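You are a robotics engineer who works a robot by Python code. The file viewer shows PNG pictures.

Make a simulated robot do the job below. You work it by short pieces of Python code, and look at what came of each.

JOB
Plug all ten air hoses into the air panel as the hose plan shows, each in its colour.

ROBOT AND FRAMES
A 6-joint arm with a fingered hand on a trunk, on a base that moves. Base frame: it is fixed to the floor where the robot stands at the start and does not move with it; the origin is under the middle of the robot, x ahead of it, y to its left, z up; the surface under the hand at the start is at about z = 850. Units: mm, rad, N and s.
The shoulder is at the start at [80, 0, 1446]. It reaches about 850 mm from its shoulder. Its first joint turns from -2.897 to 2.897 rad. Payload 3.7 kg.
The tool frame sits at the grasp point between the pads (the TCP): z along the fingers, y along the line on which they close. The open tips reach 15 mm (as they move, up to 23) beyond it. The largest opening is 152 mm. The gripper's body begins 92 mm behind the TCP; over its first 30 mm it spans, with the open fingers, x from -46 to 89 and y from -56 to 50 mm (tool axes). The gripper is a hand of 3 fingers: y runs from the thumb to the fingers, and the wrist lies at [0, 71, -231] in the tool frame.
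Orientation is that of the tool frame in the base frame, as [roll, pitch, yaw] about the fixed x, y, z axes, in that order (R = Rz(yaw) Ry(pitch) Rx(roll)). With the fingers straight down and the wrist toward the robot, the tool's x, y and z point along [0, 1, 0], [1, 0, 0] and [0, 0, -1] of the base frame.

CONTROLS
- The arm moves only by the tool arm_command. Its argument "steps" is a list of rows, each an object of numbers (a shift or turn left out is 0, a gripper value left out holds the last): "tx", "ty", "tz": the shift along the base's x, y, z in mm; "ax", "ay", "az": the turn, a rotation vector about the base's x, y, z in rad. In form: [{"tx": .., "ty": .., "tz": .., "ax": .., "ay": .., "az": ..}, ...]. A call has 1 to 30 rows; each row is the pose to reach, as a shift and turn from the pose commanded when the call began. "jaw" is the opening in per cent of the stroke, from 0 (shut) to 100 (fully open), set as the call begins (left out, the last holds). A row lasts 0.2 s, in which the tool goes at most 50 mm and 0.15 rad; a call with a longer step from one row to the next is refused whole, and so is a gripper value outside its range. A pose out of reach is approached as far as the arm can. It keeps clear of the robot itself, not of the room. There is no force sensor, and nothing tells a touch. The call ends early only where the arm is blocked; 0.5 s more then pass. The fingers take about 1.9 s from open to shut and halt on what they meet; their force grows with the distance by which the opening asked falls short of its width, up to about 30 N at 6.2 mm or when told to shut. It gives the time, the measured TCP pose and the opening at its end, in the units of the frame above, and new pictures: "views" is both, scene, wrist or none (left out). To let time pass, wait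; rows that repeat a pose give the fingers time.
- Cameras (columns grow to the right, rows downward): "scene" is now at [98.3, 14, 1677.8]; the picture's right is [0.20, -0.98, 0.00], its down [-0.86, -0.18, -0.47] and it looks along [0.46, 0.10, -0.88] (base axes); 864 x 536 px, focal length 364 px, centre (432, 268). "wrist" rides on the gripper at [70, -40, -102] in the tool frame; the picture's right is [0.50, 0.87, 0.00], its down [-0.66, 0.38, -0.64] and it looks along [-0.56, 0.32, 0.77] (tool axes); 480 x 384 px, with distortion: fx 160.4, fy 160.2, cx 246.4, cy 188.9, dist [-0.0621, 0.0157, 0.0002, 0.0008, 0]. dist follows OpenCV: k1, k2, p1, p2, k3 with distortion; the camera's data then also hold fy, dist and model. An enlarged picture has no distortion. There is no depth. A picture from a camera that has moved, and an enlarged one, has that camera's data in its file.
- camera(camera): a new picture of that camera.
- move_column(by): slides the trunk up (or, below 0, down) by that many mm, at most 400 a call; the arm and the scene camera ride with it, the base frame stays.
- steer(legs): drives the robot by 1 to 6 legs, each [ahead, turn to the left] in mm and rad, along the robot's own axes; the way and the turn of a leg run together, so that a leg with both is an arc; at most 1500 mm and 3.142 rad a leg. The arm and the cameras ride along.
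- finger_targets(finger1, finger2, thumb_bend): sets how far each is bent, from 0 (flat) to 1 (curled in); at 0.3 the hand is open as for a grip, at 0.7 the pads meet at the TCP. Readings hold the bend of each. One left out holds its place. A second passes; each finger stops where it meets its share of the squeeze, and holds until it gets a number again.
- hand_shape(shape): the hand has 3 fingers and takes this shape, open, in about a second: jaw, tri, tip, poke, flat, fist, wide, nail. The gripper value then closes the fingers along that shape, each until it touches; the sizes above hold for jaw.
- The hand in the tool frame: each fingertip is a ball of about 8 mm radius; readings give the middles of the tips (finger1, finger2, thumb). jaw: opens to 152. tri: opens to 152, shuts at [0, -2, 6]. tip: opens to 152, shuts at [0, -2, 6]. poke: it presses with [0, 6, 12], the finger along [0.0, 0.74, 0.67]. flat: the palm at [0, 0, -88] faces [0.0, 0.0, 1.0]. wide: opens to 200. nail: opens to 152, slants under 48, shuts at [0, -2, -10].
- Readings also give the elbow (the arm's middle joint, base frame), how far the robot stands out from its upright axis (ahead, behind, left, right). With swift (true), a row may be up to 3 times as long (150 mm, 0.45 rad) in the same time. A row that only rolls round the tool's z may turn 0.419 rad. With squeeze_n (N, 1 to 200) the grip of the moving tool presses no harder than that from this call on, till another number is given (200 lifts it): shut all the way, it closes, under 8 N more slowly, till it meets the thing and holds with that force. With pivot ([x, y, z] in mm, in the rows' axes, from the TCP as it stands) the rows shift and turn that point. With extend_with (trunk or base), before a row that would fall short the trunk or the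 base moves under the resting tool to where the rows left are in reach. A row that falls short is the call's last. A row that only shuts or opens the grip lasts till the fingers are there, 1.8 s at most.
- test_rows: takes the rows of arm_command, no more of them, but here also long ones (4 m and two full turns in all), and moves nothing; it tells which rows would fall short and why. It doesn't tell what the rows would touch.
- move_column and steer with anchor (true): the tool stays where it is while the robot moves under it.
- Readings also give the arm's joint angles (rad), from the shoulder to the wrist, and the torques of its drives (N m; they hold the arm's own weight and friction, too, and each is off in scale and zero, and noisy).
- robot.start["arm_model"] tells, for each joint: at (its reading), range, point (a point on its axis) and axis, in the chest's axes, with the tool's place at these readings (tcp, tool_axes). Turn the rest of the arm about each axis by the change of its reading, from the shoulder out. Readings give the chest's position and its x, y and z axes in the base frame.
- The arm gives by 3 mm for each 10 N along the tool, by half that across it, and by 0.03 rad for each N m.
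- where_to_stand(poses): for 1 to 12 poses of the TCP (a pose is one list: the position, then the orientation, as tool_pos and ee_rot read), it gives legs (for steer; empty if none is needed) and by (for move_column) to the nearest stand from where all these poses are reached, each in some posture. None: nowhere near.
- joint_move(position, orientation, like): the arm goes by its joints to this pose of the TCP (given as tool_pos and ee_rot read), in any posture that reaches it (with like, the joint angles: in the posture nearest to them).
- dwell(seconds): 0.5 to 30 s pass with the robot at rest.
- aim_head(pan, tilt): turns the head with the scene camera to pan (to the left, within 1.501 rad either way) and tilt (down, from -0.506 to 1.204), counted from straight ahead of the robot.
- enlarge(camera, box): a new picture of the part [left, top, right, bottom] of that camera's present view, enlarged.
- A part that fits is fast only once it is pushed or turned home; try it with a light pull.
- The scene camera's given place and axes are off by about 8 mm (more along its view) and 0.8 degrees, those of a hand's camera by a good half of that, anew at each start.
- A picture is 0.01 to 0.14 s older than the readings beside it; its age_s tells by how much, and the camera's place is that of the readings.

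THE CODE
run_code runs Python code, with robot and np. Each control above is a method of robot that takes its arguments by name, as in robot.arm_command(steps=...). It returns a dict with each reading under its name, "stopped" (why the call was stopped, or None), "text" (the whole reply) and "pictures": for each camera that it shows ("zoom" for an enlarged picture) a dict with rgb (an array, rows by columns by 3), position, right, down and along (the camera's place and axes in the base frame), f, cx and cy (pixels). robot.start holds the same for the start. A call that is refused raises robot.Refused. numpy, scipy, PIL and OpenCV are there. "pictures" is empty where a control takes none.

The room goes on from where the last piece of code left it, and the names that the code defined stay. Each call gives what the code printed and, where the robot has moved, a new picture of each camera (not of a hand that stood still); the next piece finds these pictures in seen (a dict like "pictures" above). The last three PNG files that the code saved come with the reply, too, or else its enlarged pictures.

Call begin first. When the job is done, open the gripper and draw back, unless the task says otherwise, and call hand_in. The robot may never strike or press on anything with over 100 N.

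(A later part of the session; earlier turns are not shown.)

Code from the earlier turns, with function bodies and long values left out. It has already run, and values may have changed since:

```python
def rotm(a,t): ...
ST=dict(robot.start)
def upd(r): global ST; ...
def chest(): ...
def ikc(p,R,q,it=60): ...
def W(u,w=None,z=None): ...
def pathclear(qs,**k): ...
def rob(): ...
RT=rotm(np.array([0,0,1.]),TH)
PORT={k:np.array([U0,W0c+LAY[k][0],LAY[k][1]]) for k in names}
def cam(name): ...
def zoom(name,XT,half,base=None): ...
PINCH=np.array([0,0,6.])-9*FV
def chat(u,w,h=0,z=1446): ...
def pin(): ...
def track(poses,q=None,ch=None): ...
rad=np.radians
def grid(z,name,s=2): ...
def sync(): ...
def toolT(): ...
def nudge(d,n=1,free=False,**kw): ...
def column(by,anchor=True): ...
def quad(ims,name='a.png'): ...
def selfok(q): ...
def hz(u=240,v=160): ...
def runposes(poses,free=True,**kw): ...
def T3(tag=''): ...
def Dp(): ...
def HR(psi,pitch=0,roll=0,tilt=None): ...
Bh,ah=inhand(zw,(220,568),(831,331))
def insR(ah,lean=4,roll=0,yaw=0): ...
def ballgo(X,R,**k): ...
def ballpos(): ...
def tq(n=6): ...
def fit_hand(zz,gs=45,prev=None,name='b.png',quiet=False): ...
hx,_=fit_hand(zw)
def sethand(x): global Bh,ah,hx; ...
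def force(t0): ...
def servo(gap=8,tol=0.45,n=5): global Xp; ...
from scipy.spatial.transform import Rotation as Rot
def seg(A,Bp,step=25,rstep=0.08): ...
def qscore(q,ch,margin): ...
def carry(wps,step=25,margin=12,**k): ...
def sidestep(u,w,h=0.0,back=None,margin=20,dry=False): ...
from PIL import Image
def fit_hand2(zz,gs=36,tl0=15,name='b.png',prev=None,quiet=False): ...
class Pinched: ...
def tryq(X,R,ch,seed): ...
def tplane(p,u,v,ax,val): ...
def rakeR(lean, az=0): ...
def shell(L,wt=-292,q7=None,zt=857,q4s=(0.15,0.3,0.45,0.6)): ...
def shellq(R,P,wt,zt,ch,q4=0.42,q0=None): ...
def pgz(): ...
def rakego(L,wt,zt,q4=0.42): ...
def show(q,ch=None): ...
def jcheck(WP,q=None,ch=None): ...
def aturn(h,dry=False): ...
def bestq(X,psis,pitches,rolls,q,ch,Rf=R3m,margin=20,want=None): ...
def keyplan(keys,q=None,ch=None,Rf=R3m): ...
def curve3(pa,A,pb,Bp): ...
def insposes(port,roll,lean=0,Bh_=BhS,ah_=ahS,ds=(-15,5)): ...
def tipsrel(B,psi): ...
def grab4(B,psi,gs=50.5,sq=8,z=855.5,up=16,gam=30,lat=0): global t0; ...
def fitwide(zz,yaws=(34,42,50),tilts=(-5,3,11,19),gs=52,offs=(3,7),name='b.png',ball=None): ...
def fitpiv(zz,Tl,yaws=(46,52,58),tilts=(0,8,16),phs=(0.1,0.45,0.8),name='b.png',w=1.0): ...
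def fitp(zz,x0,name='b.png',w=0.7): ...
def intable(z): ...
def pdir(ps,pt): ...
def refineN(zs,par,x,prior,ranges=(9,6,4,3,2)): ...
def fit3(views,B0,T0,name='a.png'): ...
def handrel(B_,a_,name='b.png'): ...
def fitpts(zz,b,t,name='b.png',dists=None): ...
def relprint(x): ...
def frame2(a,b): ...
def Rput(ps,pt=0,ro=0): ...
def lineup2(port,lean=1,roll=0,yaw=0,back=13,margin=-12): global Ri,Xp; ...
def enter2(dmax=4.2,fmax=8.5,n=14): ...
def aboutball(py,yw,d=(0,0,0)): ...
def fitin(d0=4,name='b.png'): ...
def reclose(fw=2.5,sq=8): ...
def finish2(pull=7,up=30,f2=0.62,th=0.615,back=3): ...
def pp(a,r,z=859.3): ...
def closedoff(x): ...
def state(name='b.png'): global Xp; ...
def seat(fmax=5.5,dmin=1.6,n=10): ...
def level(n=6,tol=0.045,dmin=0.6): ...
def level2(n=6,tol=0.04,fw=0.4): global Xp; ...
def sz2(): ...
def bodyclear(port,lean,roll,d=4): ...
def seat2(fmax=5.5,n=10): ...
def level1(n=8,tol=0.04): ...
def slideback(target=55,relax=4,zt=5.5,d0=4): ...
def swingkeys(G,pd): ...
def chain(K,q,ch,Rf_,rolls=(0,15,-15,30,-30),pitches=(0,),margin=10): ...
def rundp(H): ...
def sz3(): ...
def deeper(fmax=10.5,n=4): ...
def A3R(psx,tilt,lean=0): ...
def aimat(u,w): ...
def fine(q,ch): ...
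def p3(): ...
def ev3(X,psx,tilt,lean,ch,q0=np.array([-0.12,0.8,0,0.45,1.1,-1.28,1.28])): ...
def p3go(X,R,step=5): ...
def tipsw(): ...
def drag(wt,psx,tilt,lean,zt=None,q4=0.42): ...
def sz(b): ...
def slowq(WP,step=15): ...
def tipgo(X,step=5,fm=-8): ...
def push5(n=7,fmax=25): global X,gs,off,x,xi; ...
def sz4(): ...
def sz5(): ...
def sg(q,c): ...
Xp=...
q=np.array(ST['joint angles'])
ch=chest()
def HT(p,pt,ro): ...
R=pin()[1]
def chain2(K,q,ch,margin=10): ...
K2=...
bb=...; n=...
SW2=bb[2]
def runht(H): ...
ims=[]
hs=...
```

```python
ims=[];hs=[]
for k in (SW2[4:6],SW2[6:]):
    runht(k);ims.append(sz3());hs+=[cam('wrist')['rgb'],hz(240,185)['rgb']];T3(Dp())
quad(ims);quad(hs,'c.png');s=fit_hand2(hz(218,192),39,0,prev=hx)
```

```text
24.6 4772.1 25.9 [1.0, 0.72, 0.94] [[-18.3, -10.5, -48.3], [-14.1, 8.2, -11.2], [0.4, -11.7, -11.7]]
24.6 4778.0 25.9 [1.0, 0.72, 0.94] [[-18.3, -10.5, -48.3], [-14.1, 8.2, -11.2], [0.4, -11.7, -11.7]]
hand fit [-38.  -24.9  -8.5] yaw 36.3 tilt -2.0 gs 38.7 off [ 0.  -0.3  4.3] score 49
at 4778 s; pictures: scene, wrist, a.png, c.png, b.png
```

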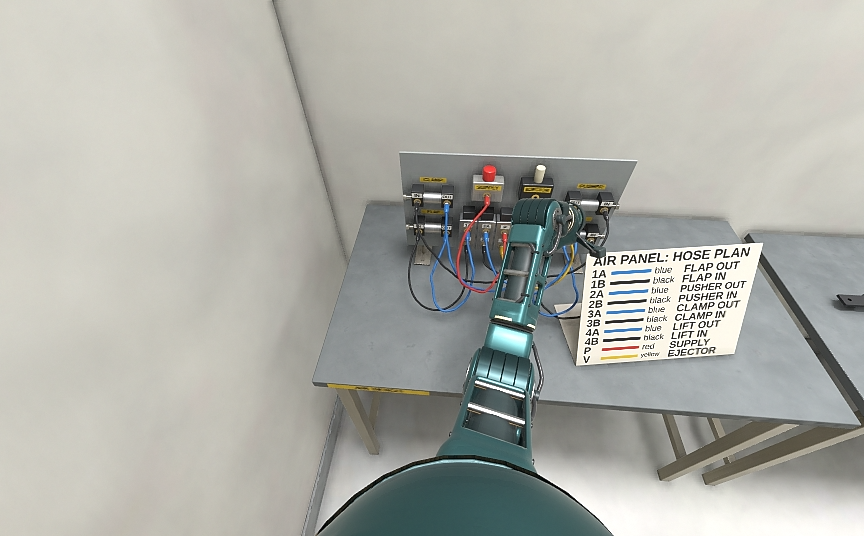

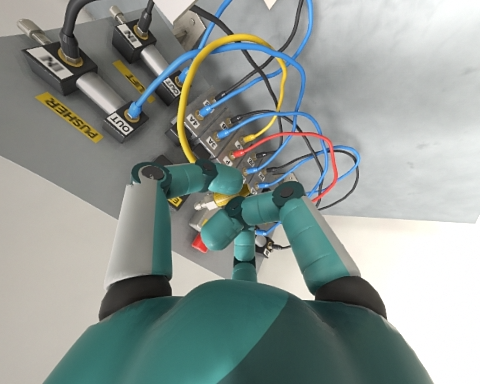

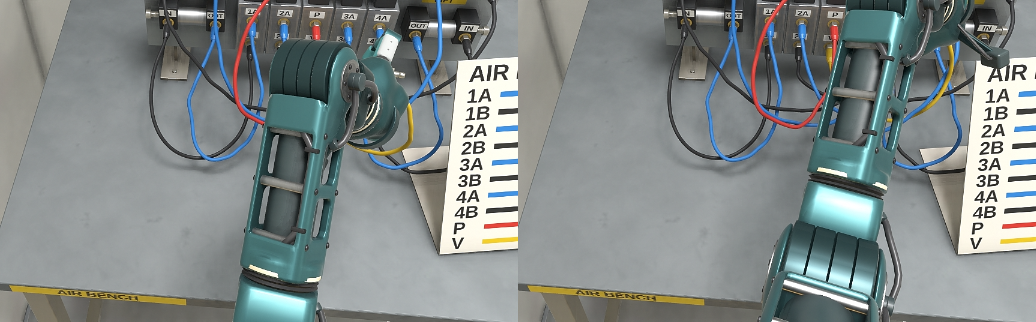

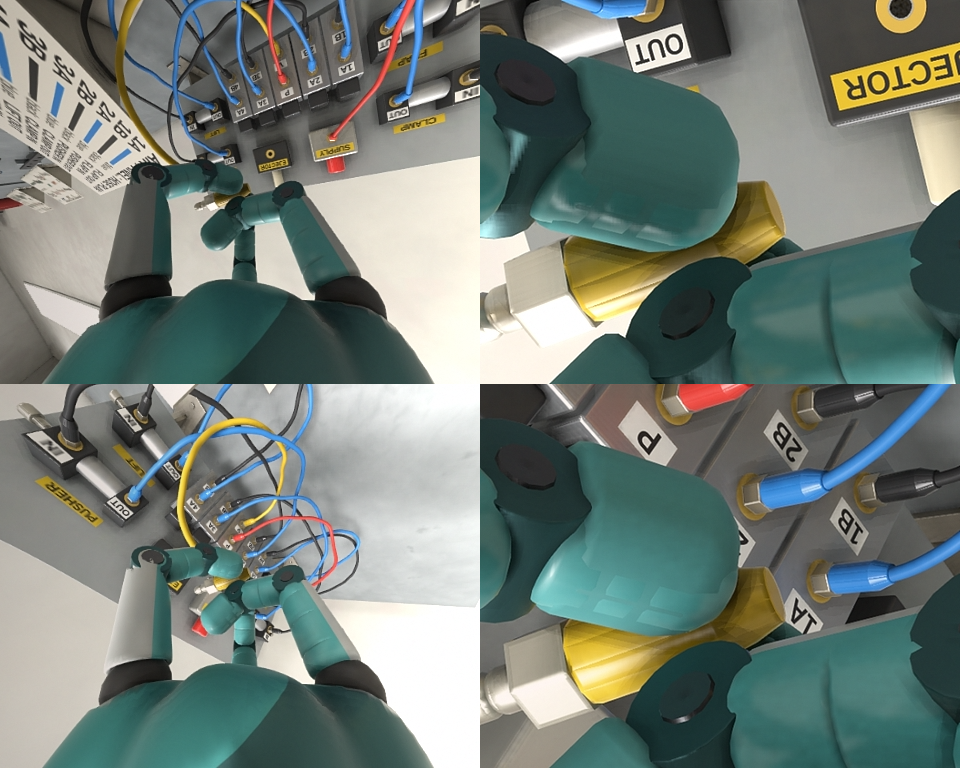

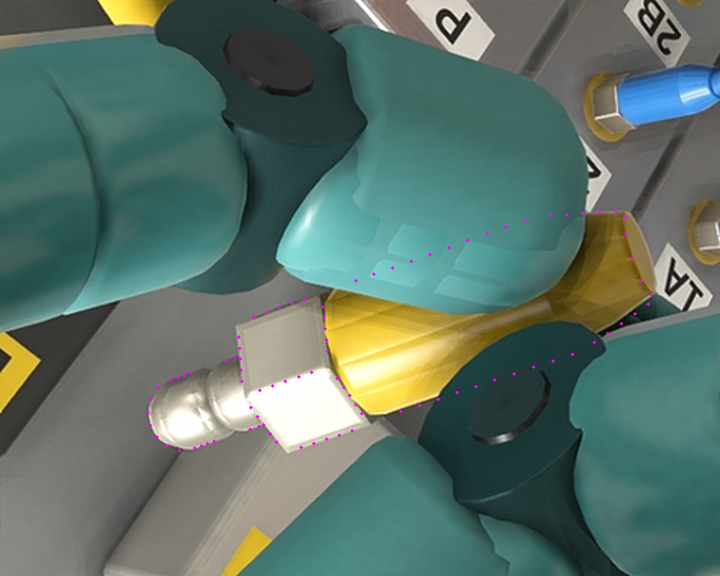

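```python
with Pinched(): sidestep(-110,338,0,dry=True);sidestep(-110,338,0)
T3(Dp());carry([([490,170,1160],0,16,0),([530,160,1148],0,8,0)],margin=12)
s=fit_hand2(hz(218,192),39,0,prev=hx);print(pin()[0].round(),np.round(ST['joint angles'],2))
z=zoom('scene',[500,140,1050],130);grid(z,'a.png',1)
```

```text
[[149.03   0.  ]] 0.5151323484981205
rob [-111.77  334.91    0.01] hand [ 446.  160. 1166.] None
24.6 4781.6 25.9 [1.0, 0.72, 0.94] [[-18.3, -10.5, -48.3], [-14.1, 8.2, -11.2], [0.4, -11.7, -11.7]]
[([490.0, 170.0, 1160.0], 0, 16, 0, 0.47), ([530.0, 160.0, 1148.0], 0, 8, 0, 0.52)] [ 0.24  0.75  0.    1.38 -0.46 -1.49 -2.4 ]
hand fit [-37.8 -25.4  -8.2] yaw 37.0 tilt -1.8 gs 38.8 off [ 0.1 -0.3  4.4] score 46
[ 530.  159. 1147.] [ 0.24  0.75  0.    1.38 -0.46 -1.48 -2.4 ]
at 4784 s; pictures: scene, wrist, b.png, a.png
```

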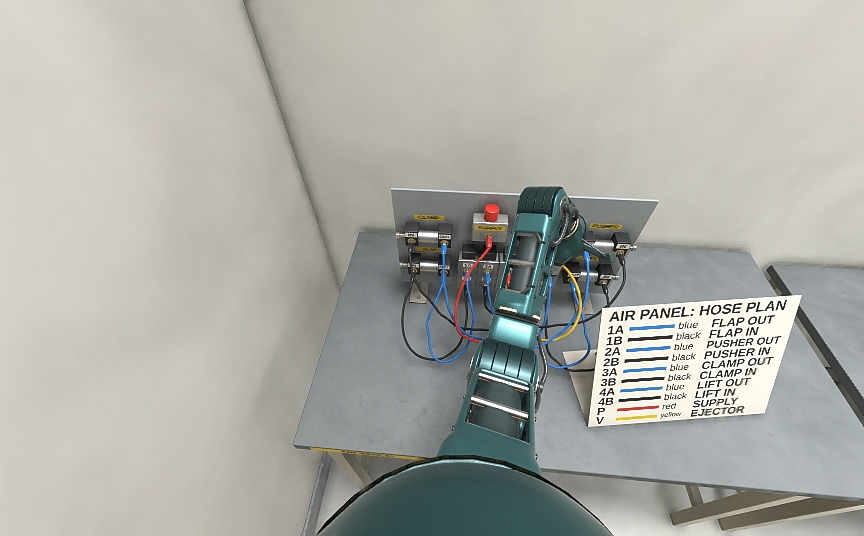

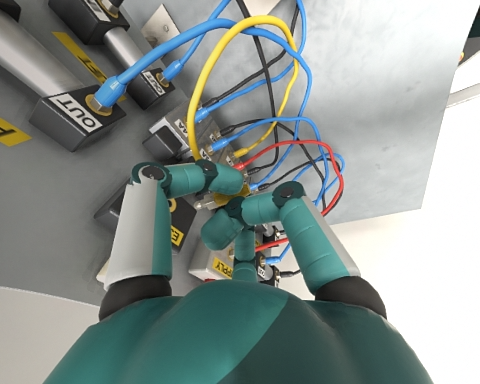

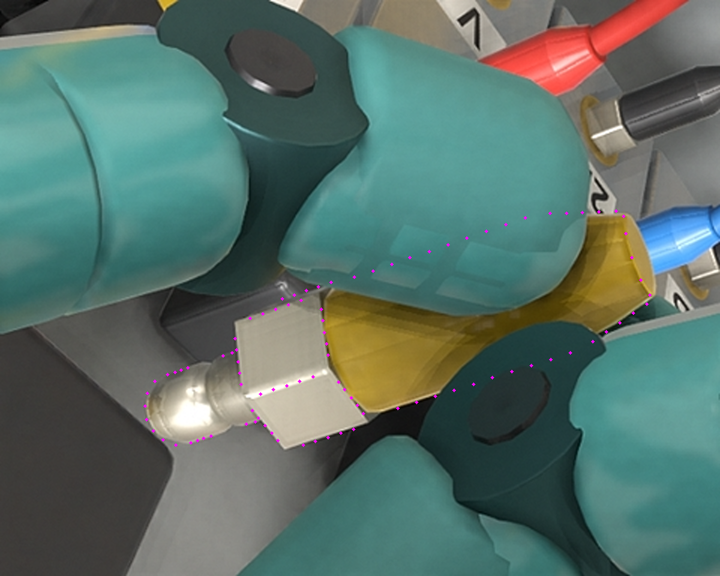

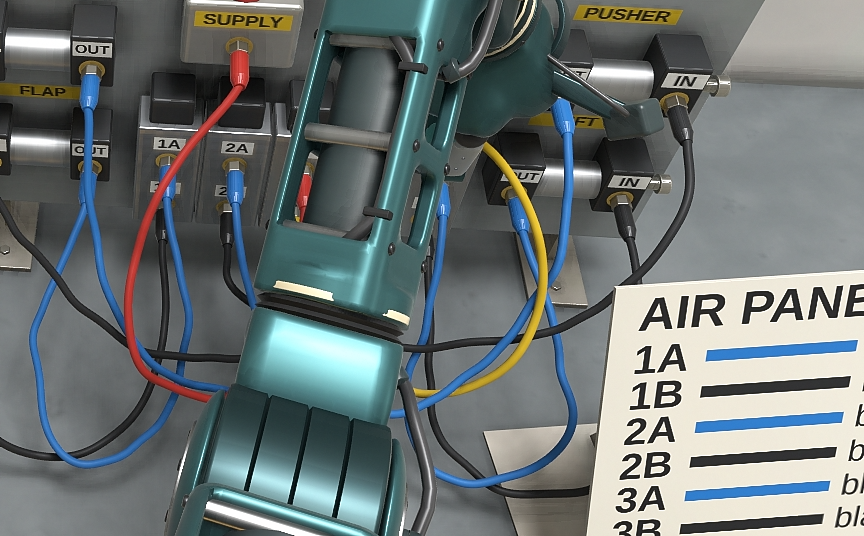

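```python
print(pin(), Dp(), rob() if callable(rob) else rob)
r=robot.camera(camera='wrist')
```

```text
(array([ 529.758,  159.478, 1147.245]), array([[-0.858, -0.495,  0.141],
       [-0.5  ,  0.866,  0.001],
       [-0.123, -0.07 , -0.99 ]])) 24.6 [-111.866  334.932    0.007]
at 4784 s; pictures: none, as the robot has not moved
```

```python
Image.fromarray(r['pictures']['wrist']['rgb']).resize((960,768)).save('a.png')
z=zoom('scene',[560,170,1130],130);Image.fromarray(z['rgb']).save('b.png')
z=hz(218,192);Image.fromarray(z['rgb']).save('c.png')
```

```text
at 4784 s; pictures: a.png, b.png, c.png
```

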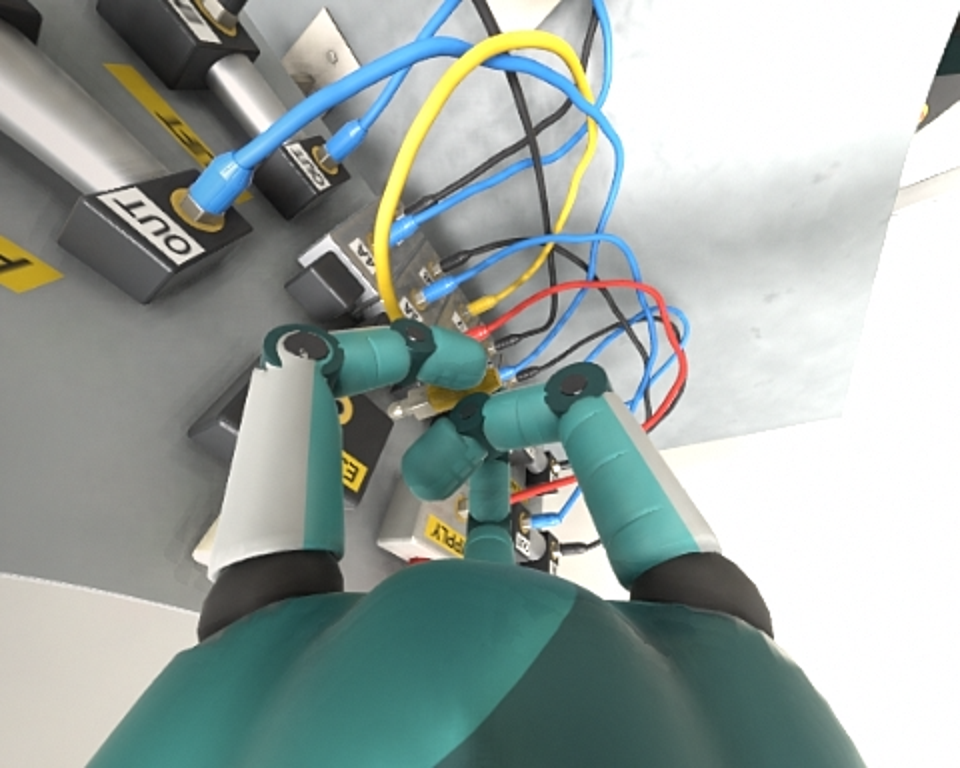

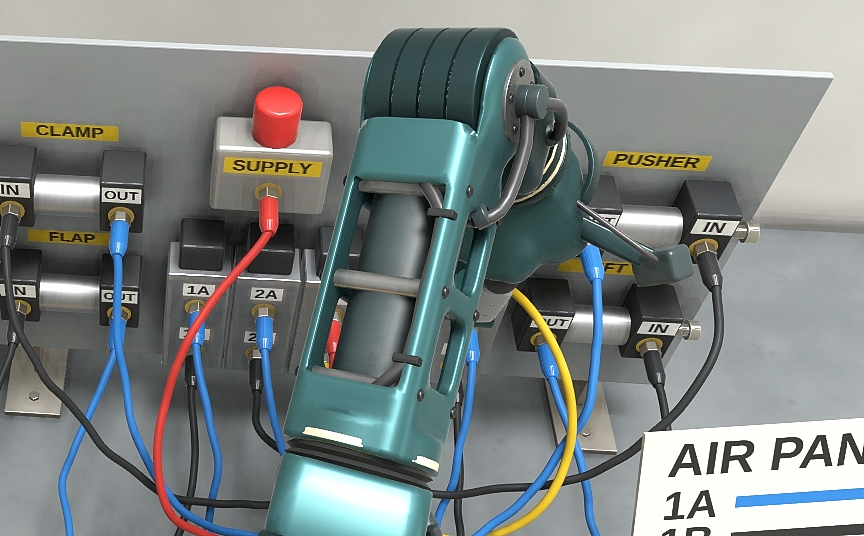

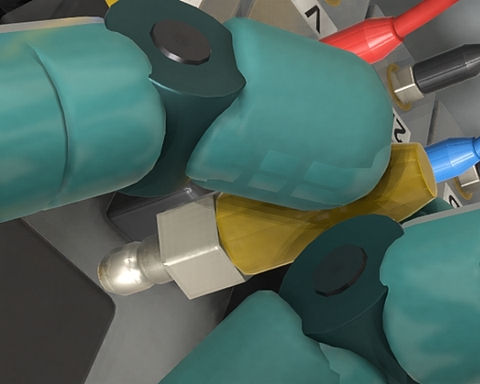

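```python
Ri=insR(ah,5,0,0);ballgo(PORT['EJECTOR']+[-28,0,3],Ri,step=10,margin=-12,fmargin=-25)
print(pin(),Dp(),ballpos())
z=hz(205,200);Image.fromarray(z['rgb']).save('c.png')
r=robot.camera(camera='wrist');Image.fromarray(r['pictures']['wrist']['rgb']).resize((960,768)).save('a.png')
z=zoom('scene',[590,150,1130],90);Image.fromarray(z['rgb']).save('b.png')
```

```text
(array([ 552.444,  151.616, 1136.708]), array([[-0.797, -0.598,  0.086],
       [-0.601,  0.8  , -0.001],
       [-0.068, -0.053, -0.996]])) 24.6 [ 591.027  153.157 1138.274]
at 4785 s; pictures: scene, wrist, c.png, a.png, b.png
```

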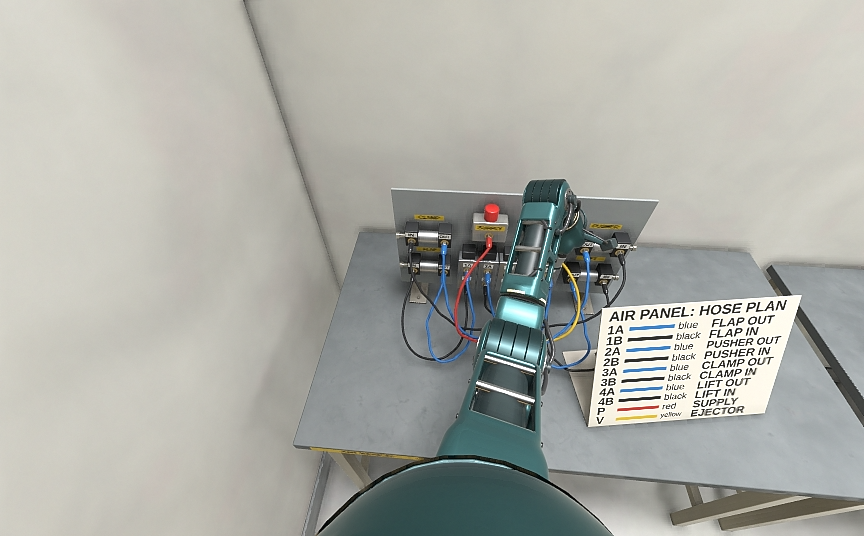

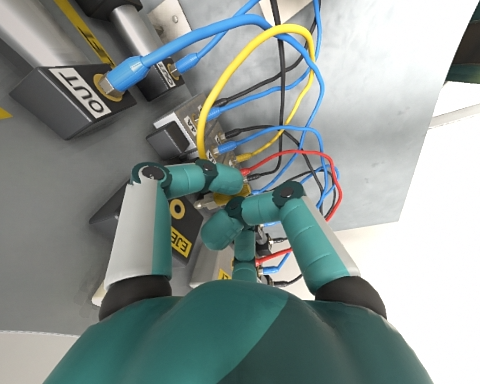

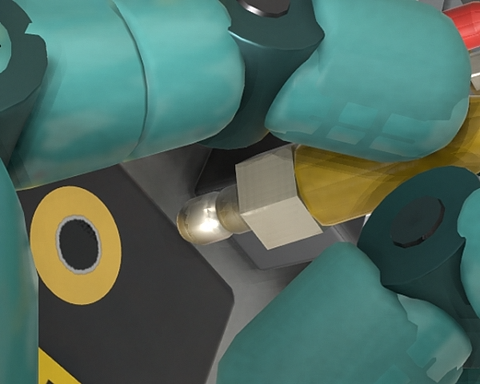

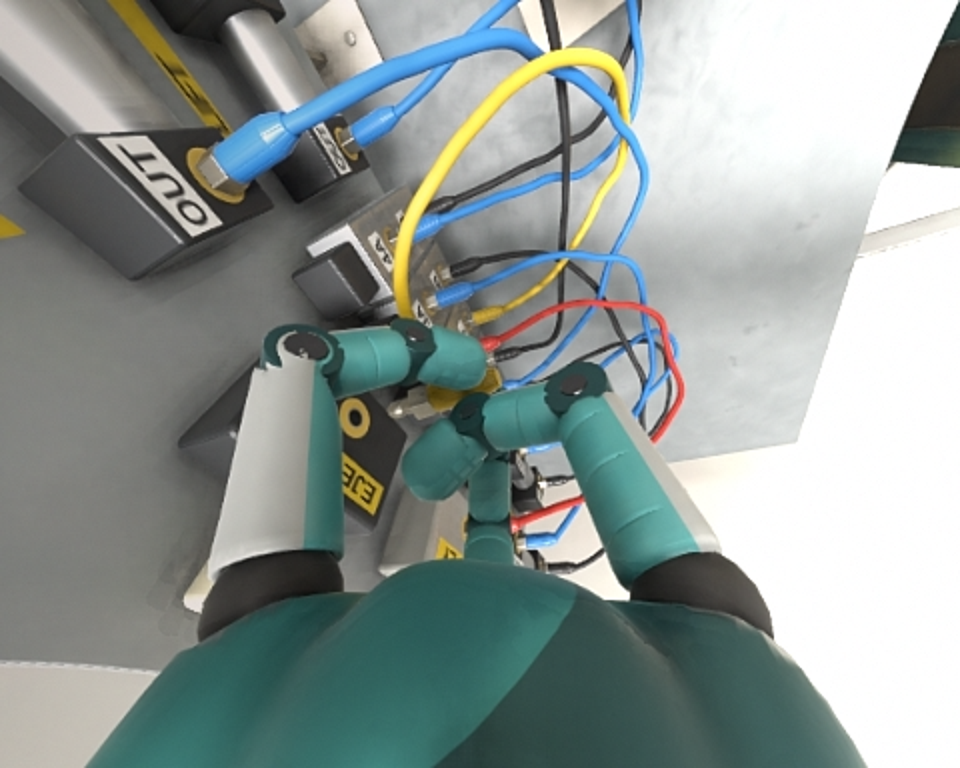

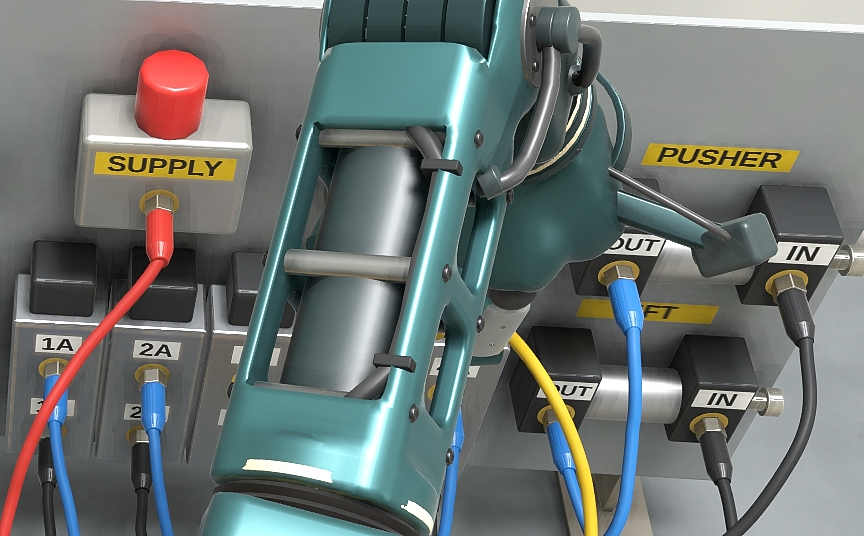

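```python
lineup2('EJECTOR',5,0,0,13);tq0=tq(2);print(servo());print(Xp,ballpos(),Dp())
z=hz(205,200);Image.fromarray(z['rgb']).save('c.png')
```

```text
ring [ 617.8  154.1 1134.4] 50
hand fit [-37.3 -25.4  -8.2] yaw 36.5 tilt -0.5 gs 38.6 off [ 0.5 -0.8  3.6] score 48
dir [1.  0.  0.1]
servo err [ 0.1 -0.4 -1.4]
servo err [-0.  -0.3 -0.4]
servo err [ 0.9 -0.6  0.1]
servo err [-0.1 -0.5  0.7]
servo err [-0.1 -0.   0.2]
True
[ 618.04   152.668 1133.776] [ 610.113  152.712 1133.601] 24.6
at 4791 s; pictures: scene, wrist, b.png, c.png
```

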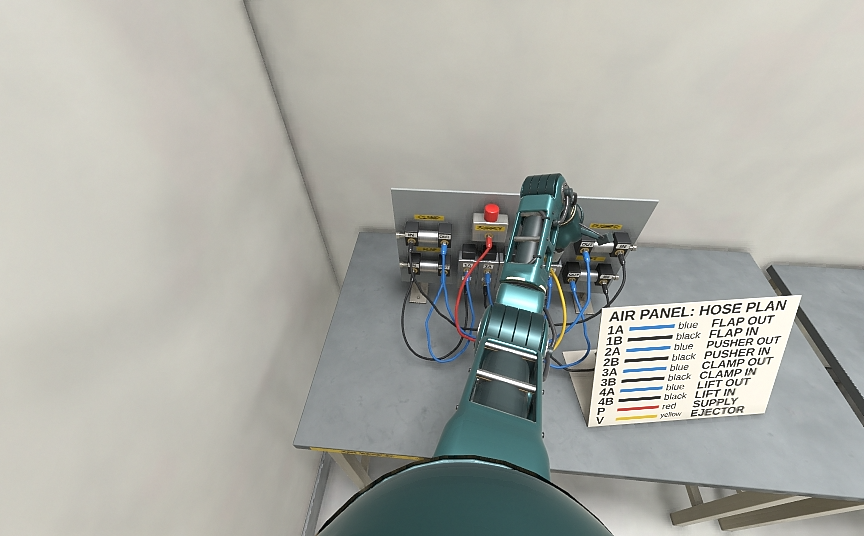

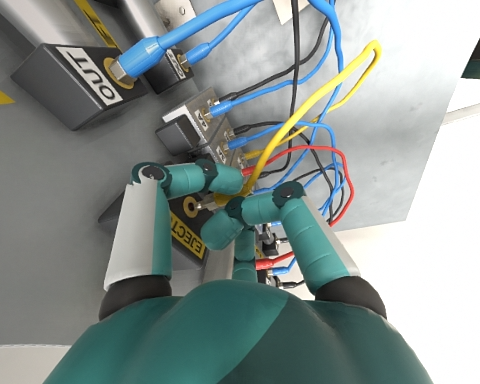

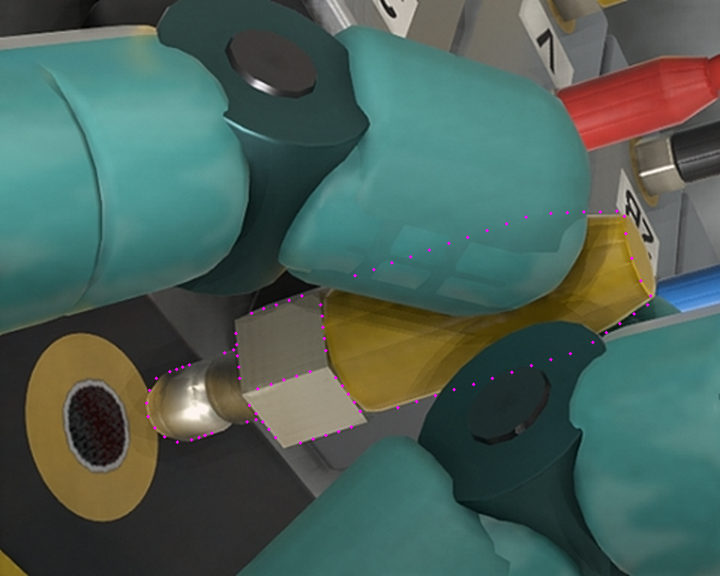

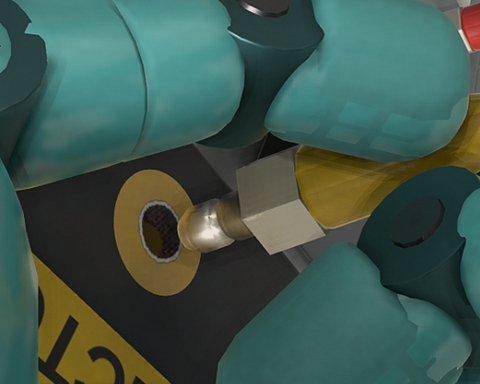

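```python
x,s=fit_hand(hz(218,192),prev=hx);print(s)
if s>35: sethand(x)
tq0=tq(2);print(servo());seat2();print(force(tq0).round(1),Dp())
z=hz(205,200);Image.fromarray(z['rgb']).save('c.png')
```

```text
hand fit [-37.4 -25.   -9.4] yaw 35.8 tilt -2.2 gs 38.3 off [ 0.5 -0.9  3.6] score 51
51.04900292371332
servo err [ 0.1 -0.3 -1.5]
servo err [-0.2 -0.4 -0.1]
True
depth ([-2.6, -0.2, 0.9], 50) cmd [-1.8 -0.5  1. ] dir [ 0.99 -0.02  0.16] s 51 F [1. 1. 1.] D 24.6
depth ([-1.8, -0.7, 0.3], 50) cmd [-0.3 -0.1  0.8] dir [ 0.99 -0.01  0.16] s 49 F [ 1. -0.  1.] D 23.6
depth ([-1.6, -0.7, 0.4], 51) cmd [0.9 0.1 1.1] dir [ 0.99 -0.01  0.16] s 48 F [3. 1. 1.] D 23.6
depth ([-1.0, -0.8, 0.6], 52) cmd [2.4 0.3 0.6] dir [ 0.99 -0.01  0.16] s 51 F [ 6. -1.  1.] D 23.6
[ 5.9 -1.2  1.1] 23.6
at 4797 s; pictures: scene, wrist, b.png, c.png
```

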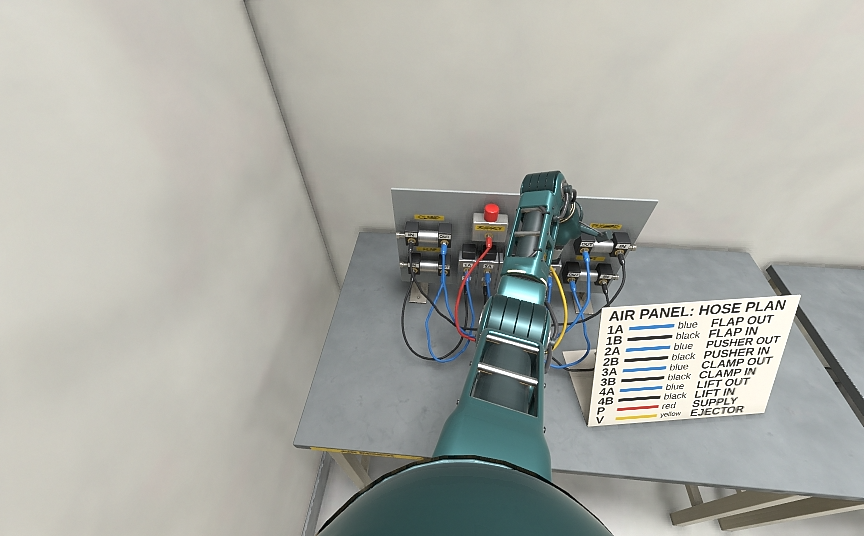

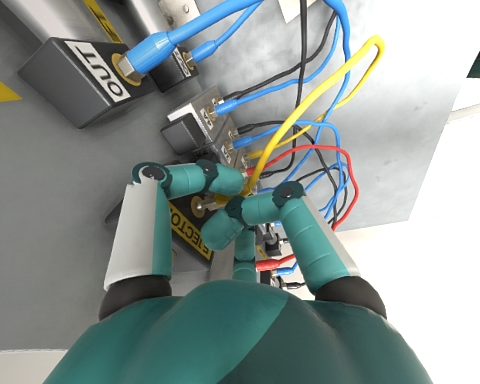

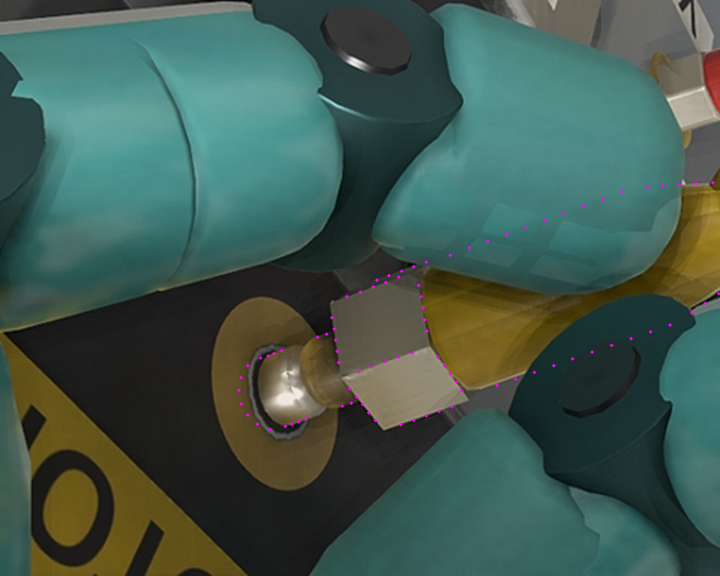

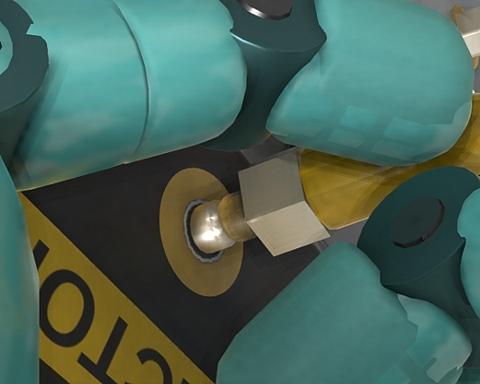

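```python
x,X,xi=level1()
z=hz(205,200);Image.fromarray(z['rgb']).save('c.png')
```

```text
in [-0.13 -0.02  0.19  0.03] score 44 gs 38.8 lat 0.9 z 6.4 off(world) [ 1.2  0.5 -6.3] ring [ 3.4  1.1 -0. ] D 23.6
in [ 0.38 -0.03  0.16  0.04] score 45 gs 39.0 lat 1.4 z 6.8 off(world) [ 1.1  1.  -6.8] ring [3.2 0.9 0.2] D 23.6
[ 5. -0.  2.]
in [ 0.66 -0.01  0.12  0.01] score 43 gs 39.2 lat 1.2 z 6.8 off(world) [ 0.8  0.8 -6.8] ring [3.6 0.8 0.5] D 23.6
[ 5. -1.  1.]
in [ 0.89 -0.01  0.09  1.06] score 41 gs 39.9 lat 2.4 z 6.9 off(world) [ 0.7  1.5 -6.8] ring [4.1 1.2 0.4] D 23.7
[ 3. -1.  2.]
in [1.25 0.   0.06 0.  ] score 39 gs 40.0 lat 2.2 z 6.6 off(world) [ 0.4  1.4 -6.6] ring [4.1 1.4 0.8] D 23.7
[ 3. -0.  3.]
in [ 2.21 -0.04  0.07 -0.01] score 36 gs 40.3 lat 3.9 z 8.5 off(world) [ 0.7  2.9 -8.4] ring [4.3 1.2 1.4] D 23.7
[ 3. -0.  2.]
in [ 2.25 -0.04  0.02 -0.02] score 38 gs 40.5 lat 3.8 z 8.1 off(world) [ 0.2  2.8 -8.2] ring [4.5 0.6 1.1] D 23.7
[ 4. -0.  2.]
at 4800 s; pictures: scene, wrist, b.png, c.png
```

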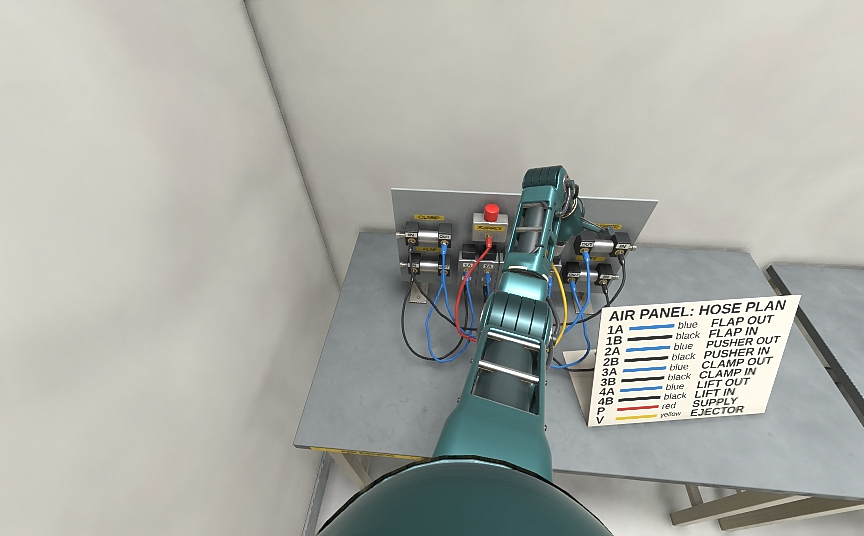

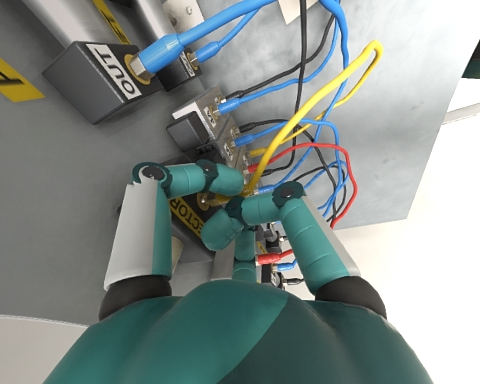

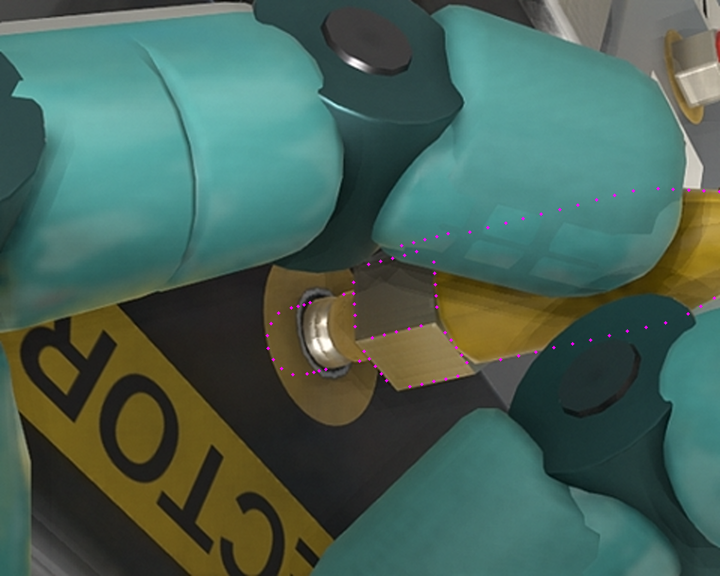

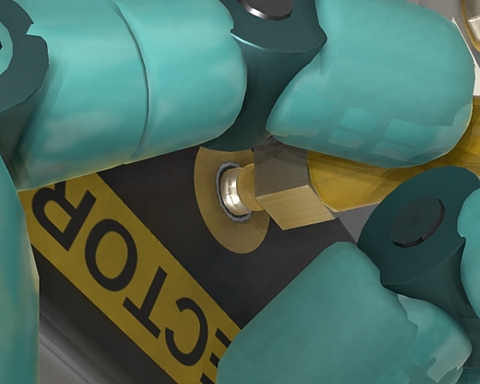

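```python
xi=deeper(fmax=10,n=4)
z=hz(205,200);Image.fromarray(z['rgb']).save('b.png')
```

```text
in [ 3.87 -0.03 -0.02  1.02] score 30 gs 40.2 lat 3.3 z 7.5 off(world) [-0.1  2.4 -7.6] ring [4.2 0.4 0.3] D 23.7
[ 5. -0.  2.]
in [ 4.56 -0.03 -0.    1.01] score 28 gs 39.8 lat 3.7 z 8.0 off(world) [ 0.1  2.7 -8. ] ring [5.  0.8 0.4] D 23.7
[ 7. -1.  2.]
in [ 4.35 -0.01 -0.03  1.02] score 28 gs 39.3 lat 3.0 z 7.0 off(world) [-0.2  2.1 -7. ] ring [6.3 0.8 0.4] D 23.7
[ 8. -0.  2.]
in [ 4.42 -0.02 -0.03  1.01] score 26 gs 38.2 lat 3.8 z 7.5 off(world) [-0.2  2.8 -7.5] ring [ 6.9  1.2 -0.1] D 23.7
[9. 0. 2.]
at 4802 s; pictures: scene, wrist, c.png, b.png
```

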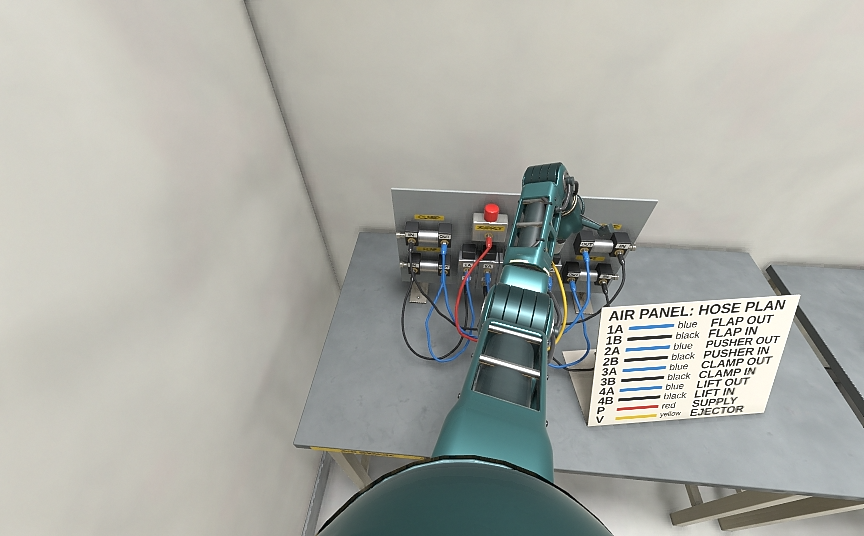

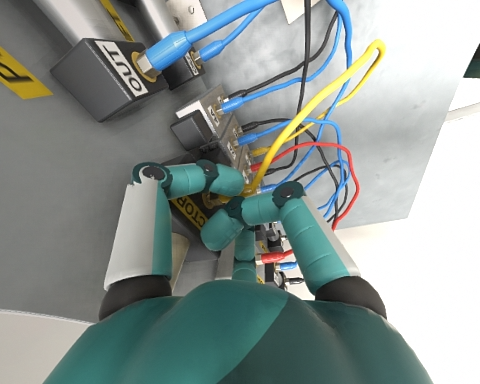

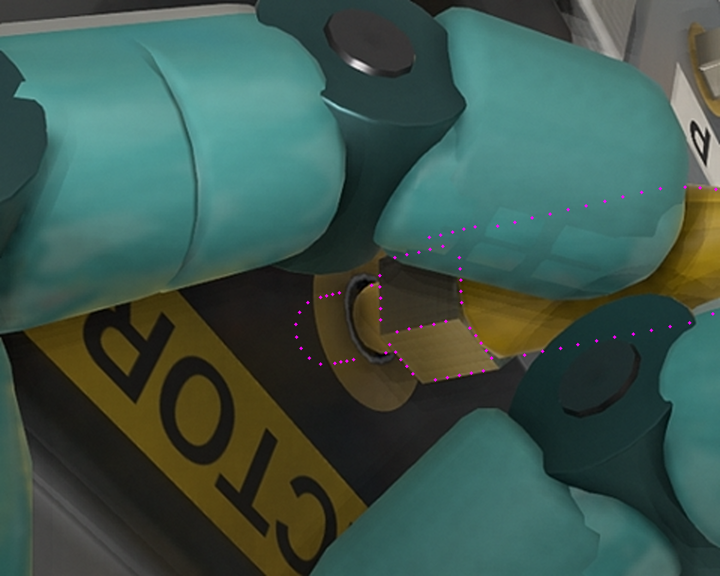

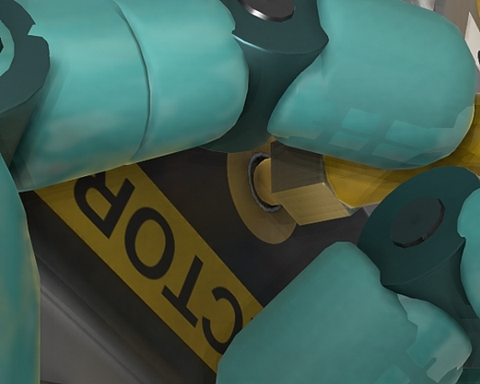

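```python
ok=slideback(relax=6,d0=xi[0],zt=5);print(ok)
z=hz(205,200);Image.fromarray(z['rgb']).save('c.png')
```

```text
in [ 4.59 -0.03 -0.01  1.01] score 28 gs 38.4 lat 3.8 z 8.1 off(world) [ 0.   2.7 -8.1] ring [1.1 0.9 0.1] D 23.7
in [ 4.42 -0.02  0.01  1.02] score 30 gs 38.7 lat 3.4 z 8.0 off(world) [ 0.1  2.4 -8.1] ring [-1.1  0.9 -0. ] D 23.7
in [3.8  0.01 0.01 1.03] score 34 gs 40.3 lat 2.5 z 7.3 off(world) [ 0.   1.6 -7.4] ring [-1.7  1.1 -0.1] D 23.7
in [3.61 0.   0.03 1.03] score 35 gs 46.3 lat 2.8 z 7.5 off(world) [ 0.2  1.9 -7.6] ring [ 1.8  1.3 -0.2] D 23.7
in [ 3.54 -0.03  0.05  1.03] score 36 gs 46.6 lat 3.2 z 7.6 off(world) [ 0.4  2.4 -7.6] ring [-0.2  0.3 -0.3] D 23.8
in [3.01 0.03 0.06 1.05] score 44 gs 50.7 lat 1.2 z 8.3 off(world) [ 0.4  0.4 -8.3] ring [0.7 0.7 0.3] D 21.3
in [3.07 0.02 0.08 1.04] score 44 gs 53.2 lat 1.0 z 8.5 off(world) [ 0.7  0.1 -8.4] ring [0.4 0.3 0.8] D 21.3
in [3.01 0.03 0.07 1.04] score 48 gs 54.7 lat -0.1 z 8.3 off(world) [ 0.6 -0.9 -8.3] ring [-0.2 -0.4 -0.2] D 21.3
[-0. -0. -0.] [[-18.3, -10.5, -48.3], [-12.7, 7.3, -11.3], [0.4, -9.3, -13.4]]
True
at 4809 s; pictures: scene, wrist, a.png, b.png, c.png
```

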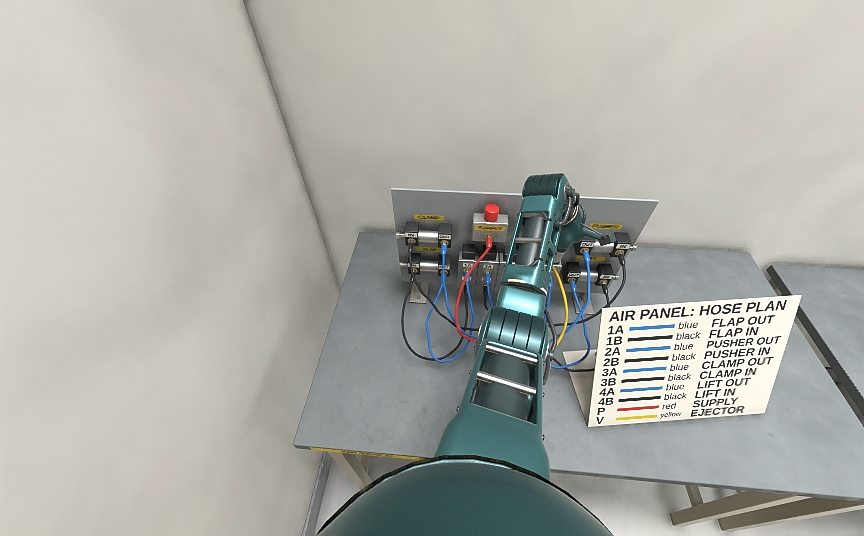

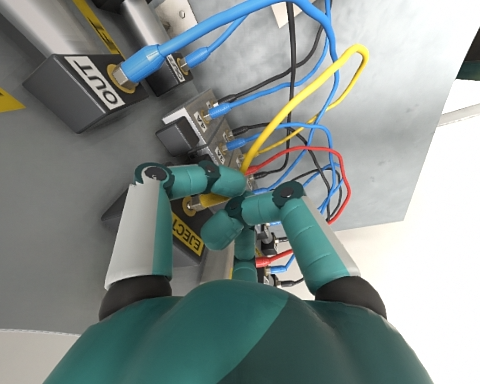

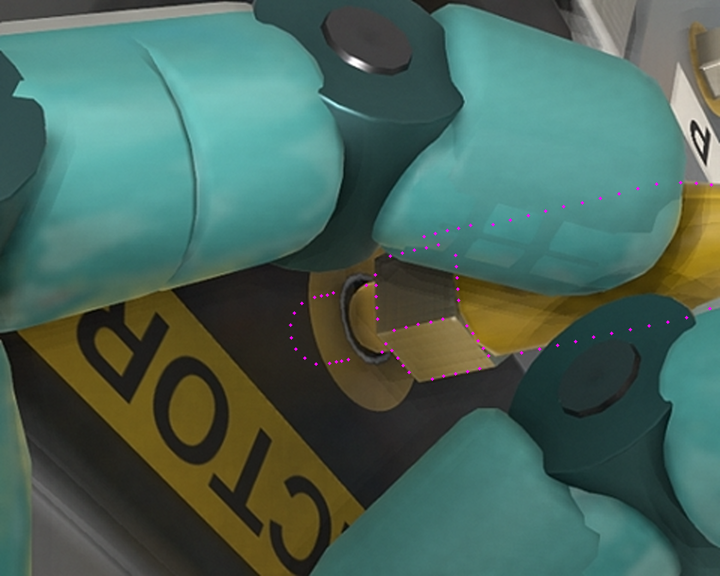

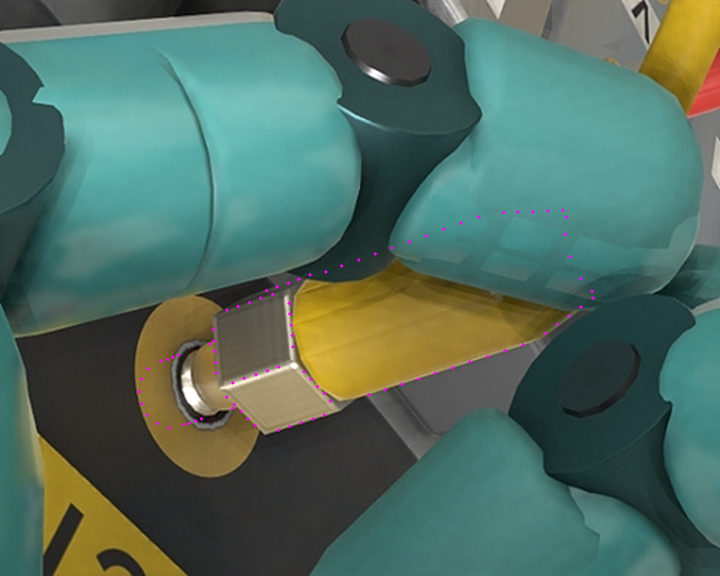

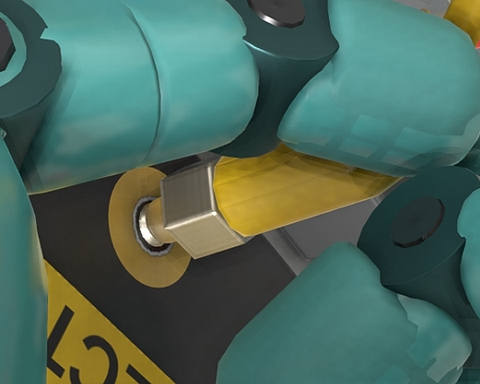

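```python
reclose(fw=2,sq=10);x,X,xi,gs,off=fitin(3.5,'b.png');print(force(tq0).round(0),ST['fingertips'])
z=hz(205,200);Image.fromarray(z['rgb']).save('c.png')
```

```text
18.1 4810.3 0.0 [0.84, 0.73, 0.63] [[-6.6, -4.7, -20.2], [-10.2, 6.3, -7.9], [0.7, -8.1, -7.2]]
11.4 4812.5 28.7 [1.0, 0.74, 0.83] [[-19.0, -11.7, -45.3], [-7.3, 4.0, -7.5], [0.5, -4.2, -6.6]]
in [3.23 0.02 0.19 0.93] score 39 gs 56.2 lat 1.6 z 9.6 off(world) [ 1.8  2.3 -9.5] ring [ 1.1  1.5 -0.3] D 11.4
[ 0.  0. -1.] [[-19.0, -11.7, -45.3], [-7.3, 4.0, -7.5], [0.5, -4.2, -6.6]]
at 4813 s; pictures: scene, wrist, b.png, c.png
```

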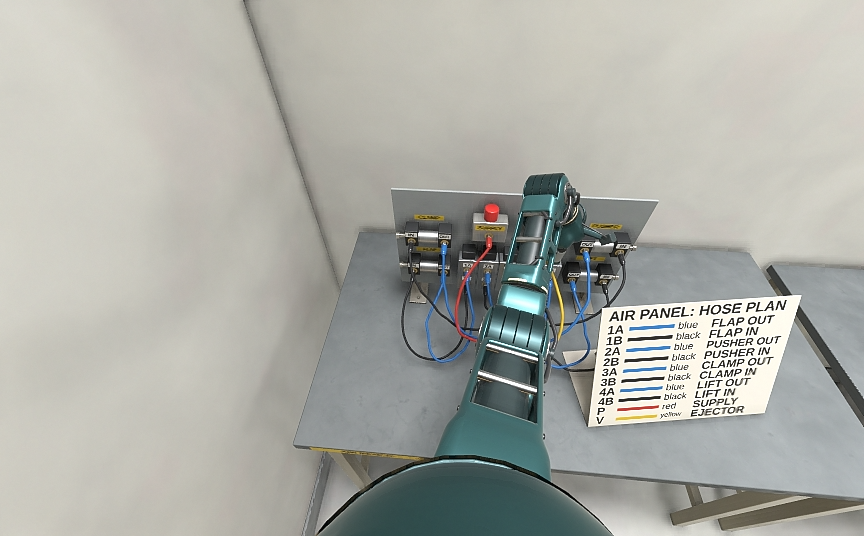

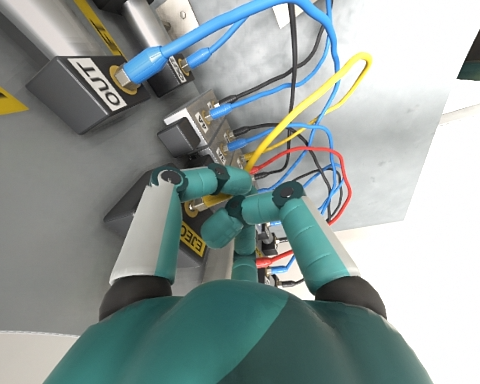

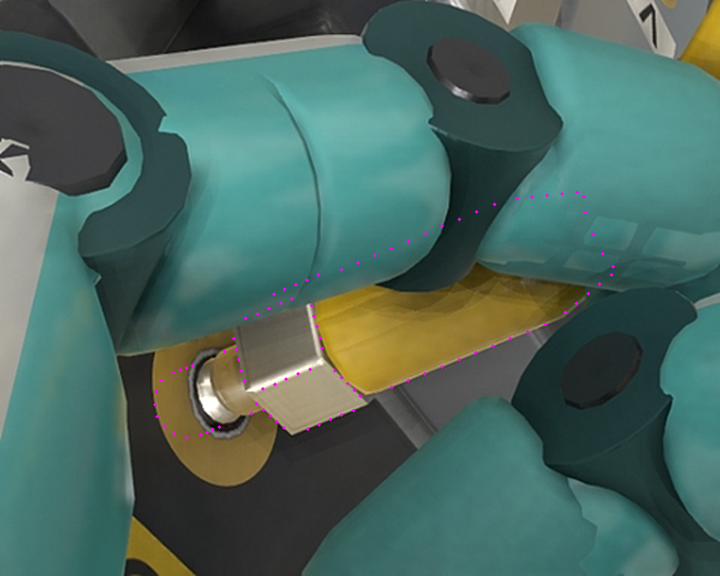

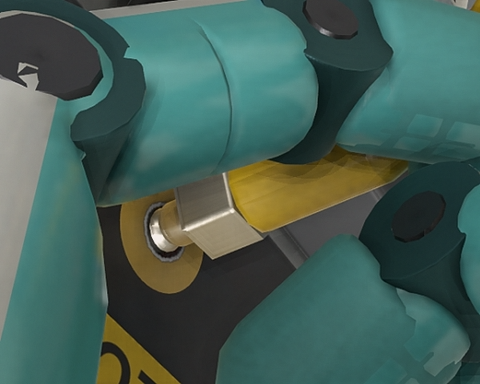

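```python
sethand(x)
nudge([0.3,0,1.3]);x,X,xi,gs,off=fitin(3.2,'a.png');sethand(x);print(force(tq0).round(1))
nudge([0.3,0,1.3]);x,X,xi,gs,off=fitin(3.2,'b.png');sethand(x);print(force(tq0).round(1),ST['fingertips'])
z=zoom('wrist',Xp-[35,0,0],50);Image.fromarray(z['rgb']).save('c.png')
```

```text
in [3.03 0.02 0.17 0.93] score 38 gs 55.8 lat 1.1 z 9.0 off(world) [ 1.5  1.7 -8.9] ring [1.1 0.6 0.5] D 11.4
[ 1.   0.6 -0.1]
in [2.84 0.02 0.14 1.02] score 33 gs 55.2 lat 0.3 z 8.9 off(world) [ 1.2  1.  -8.8] ring [ 1.   0.2 -0.1] D 11.4
[0.7 0.3 0.9] [[-18.8, -10.3, -47.5], [-7.3, 4.0, -7.5], [0.5, -4.2, -6.6]]
at 4814 s; pictures: scene, wrist, a.png, b.png, c.png
```

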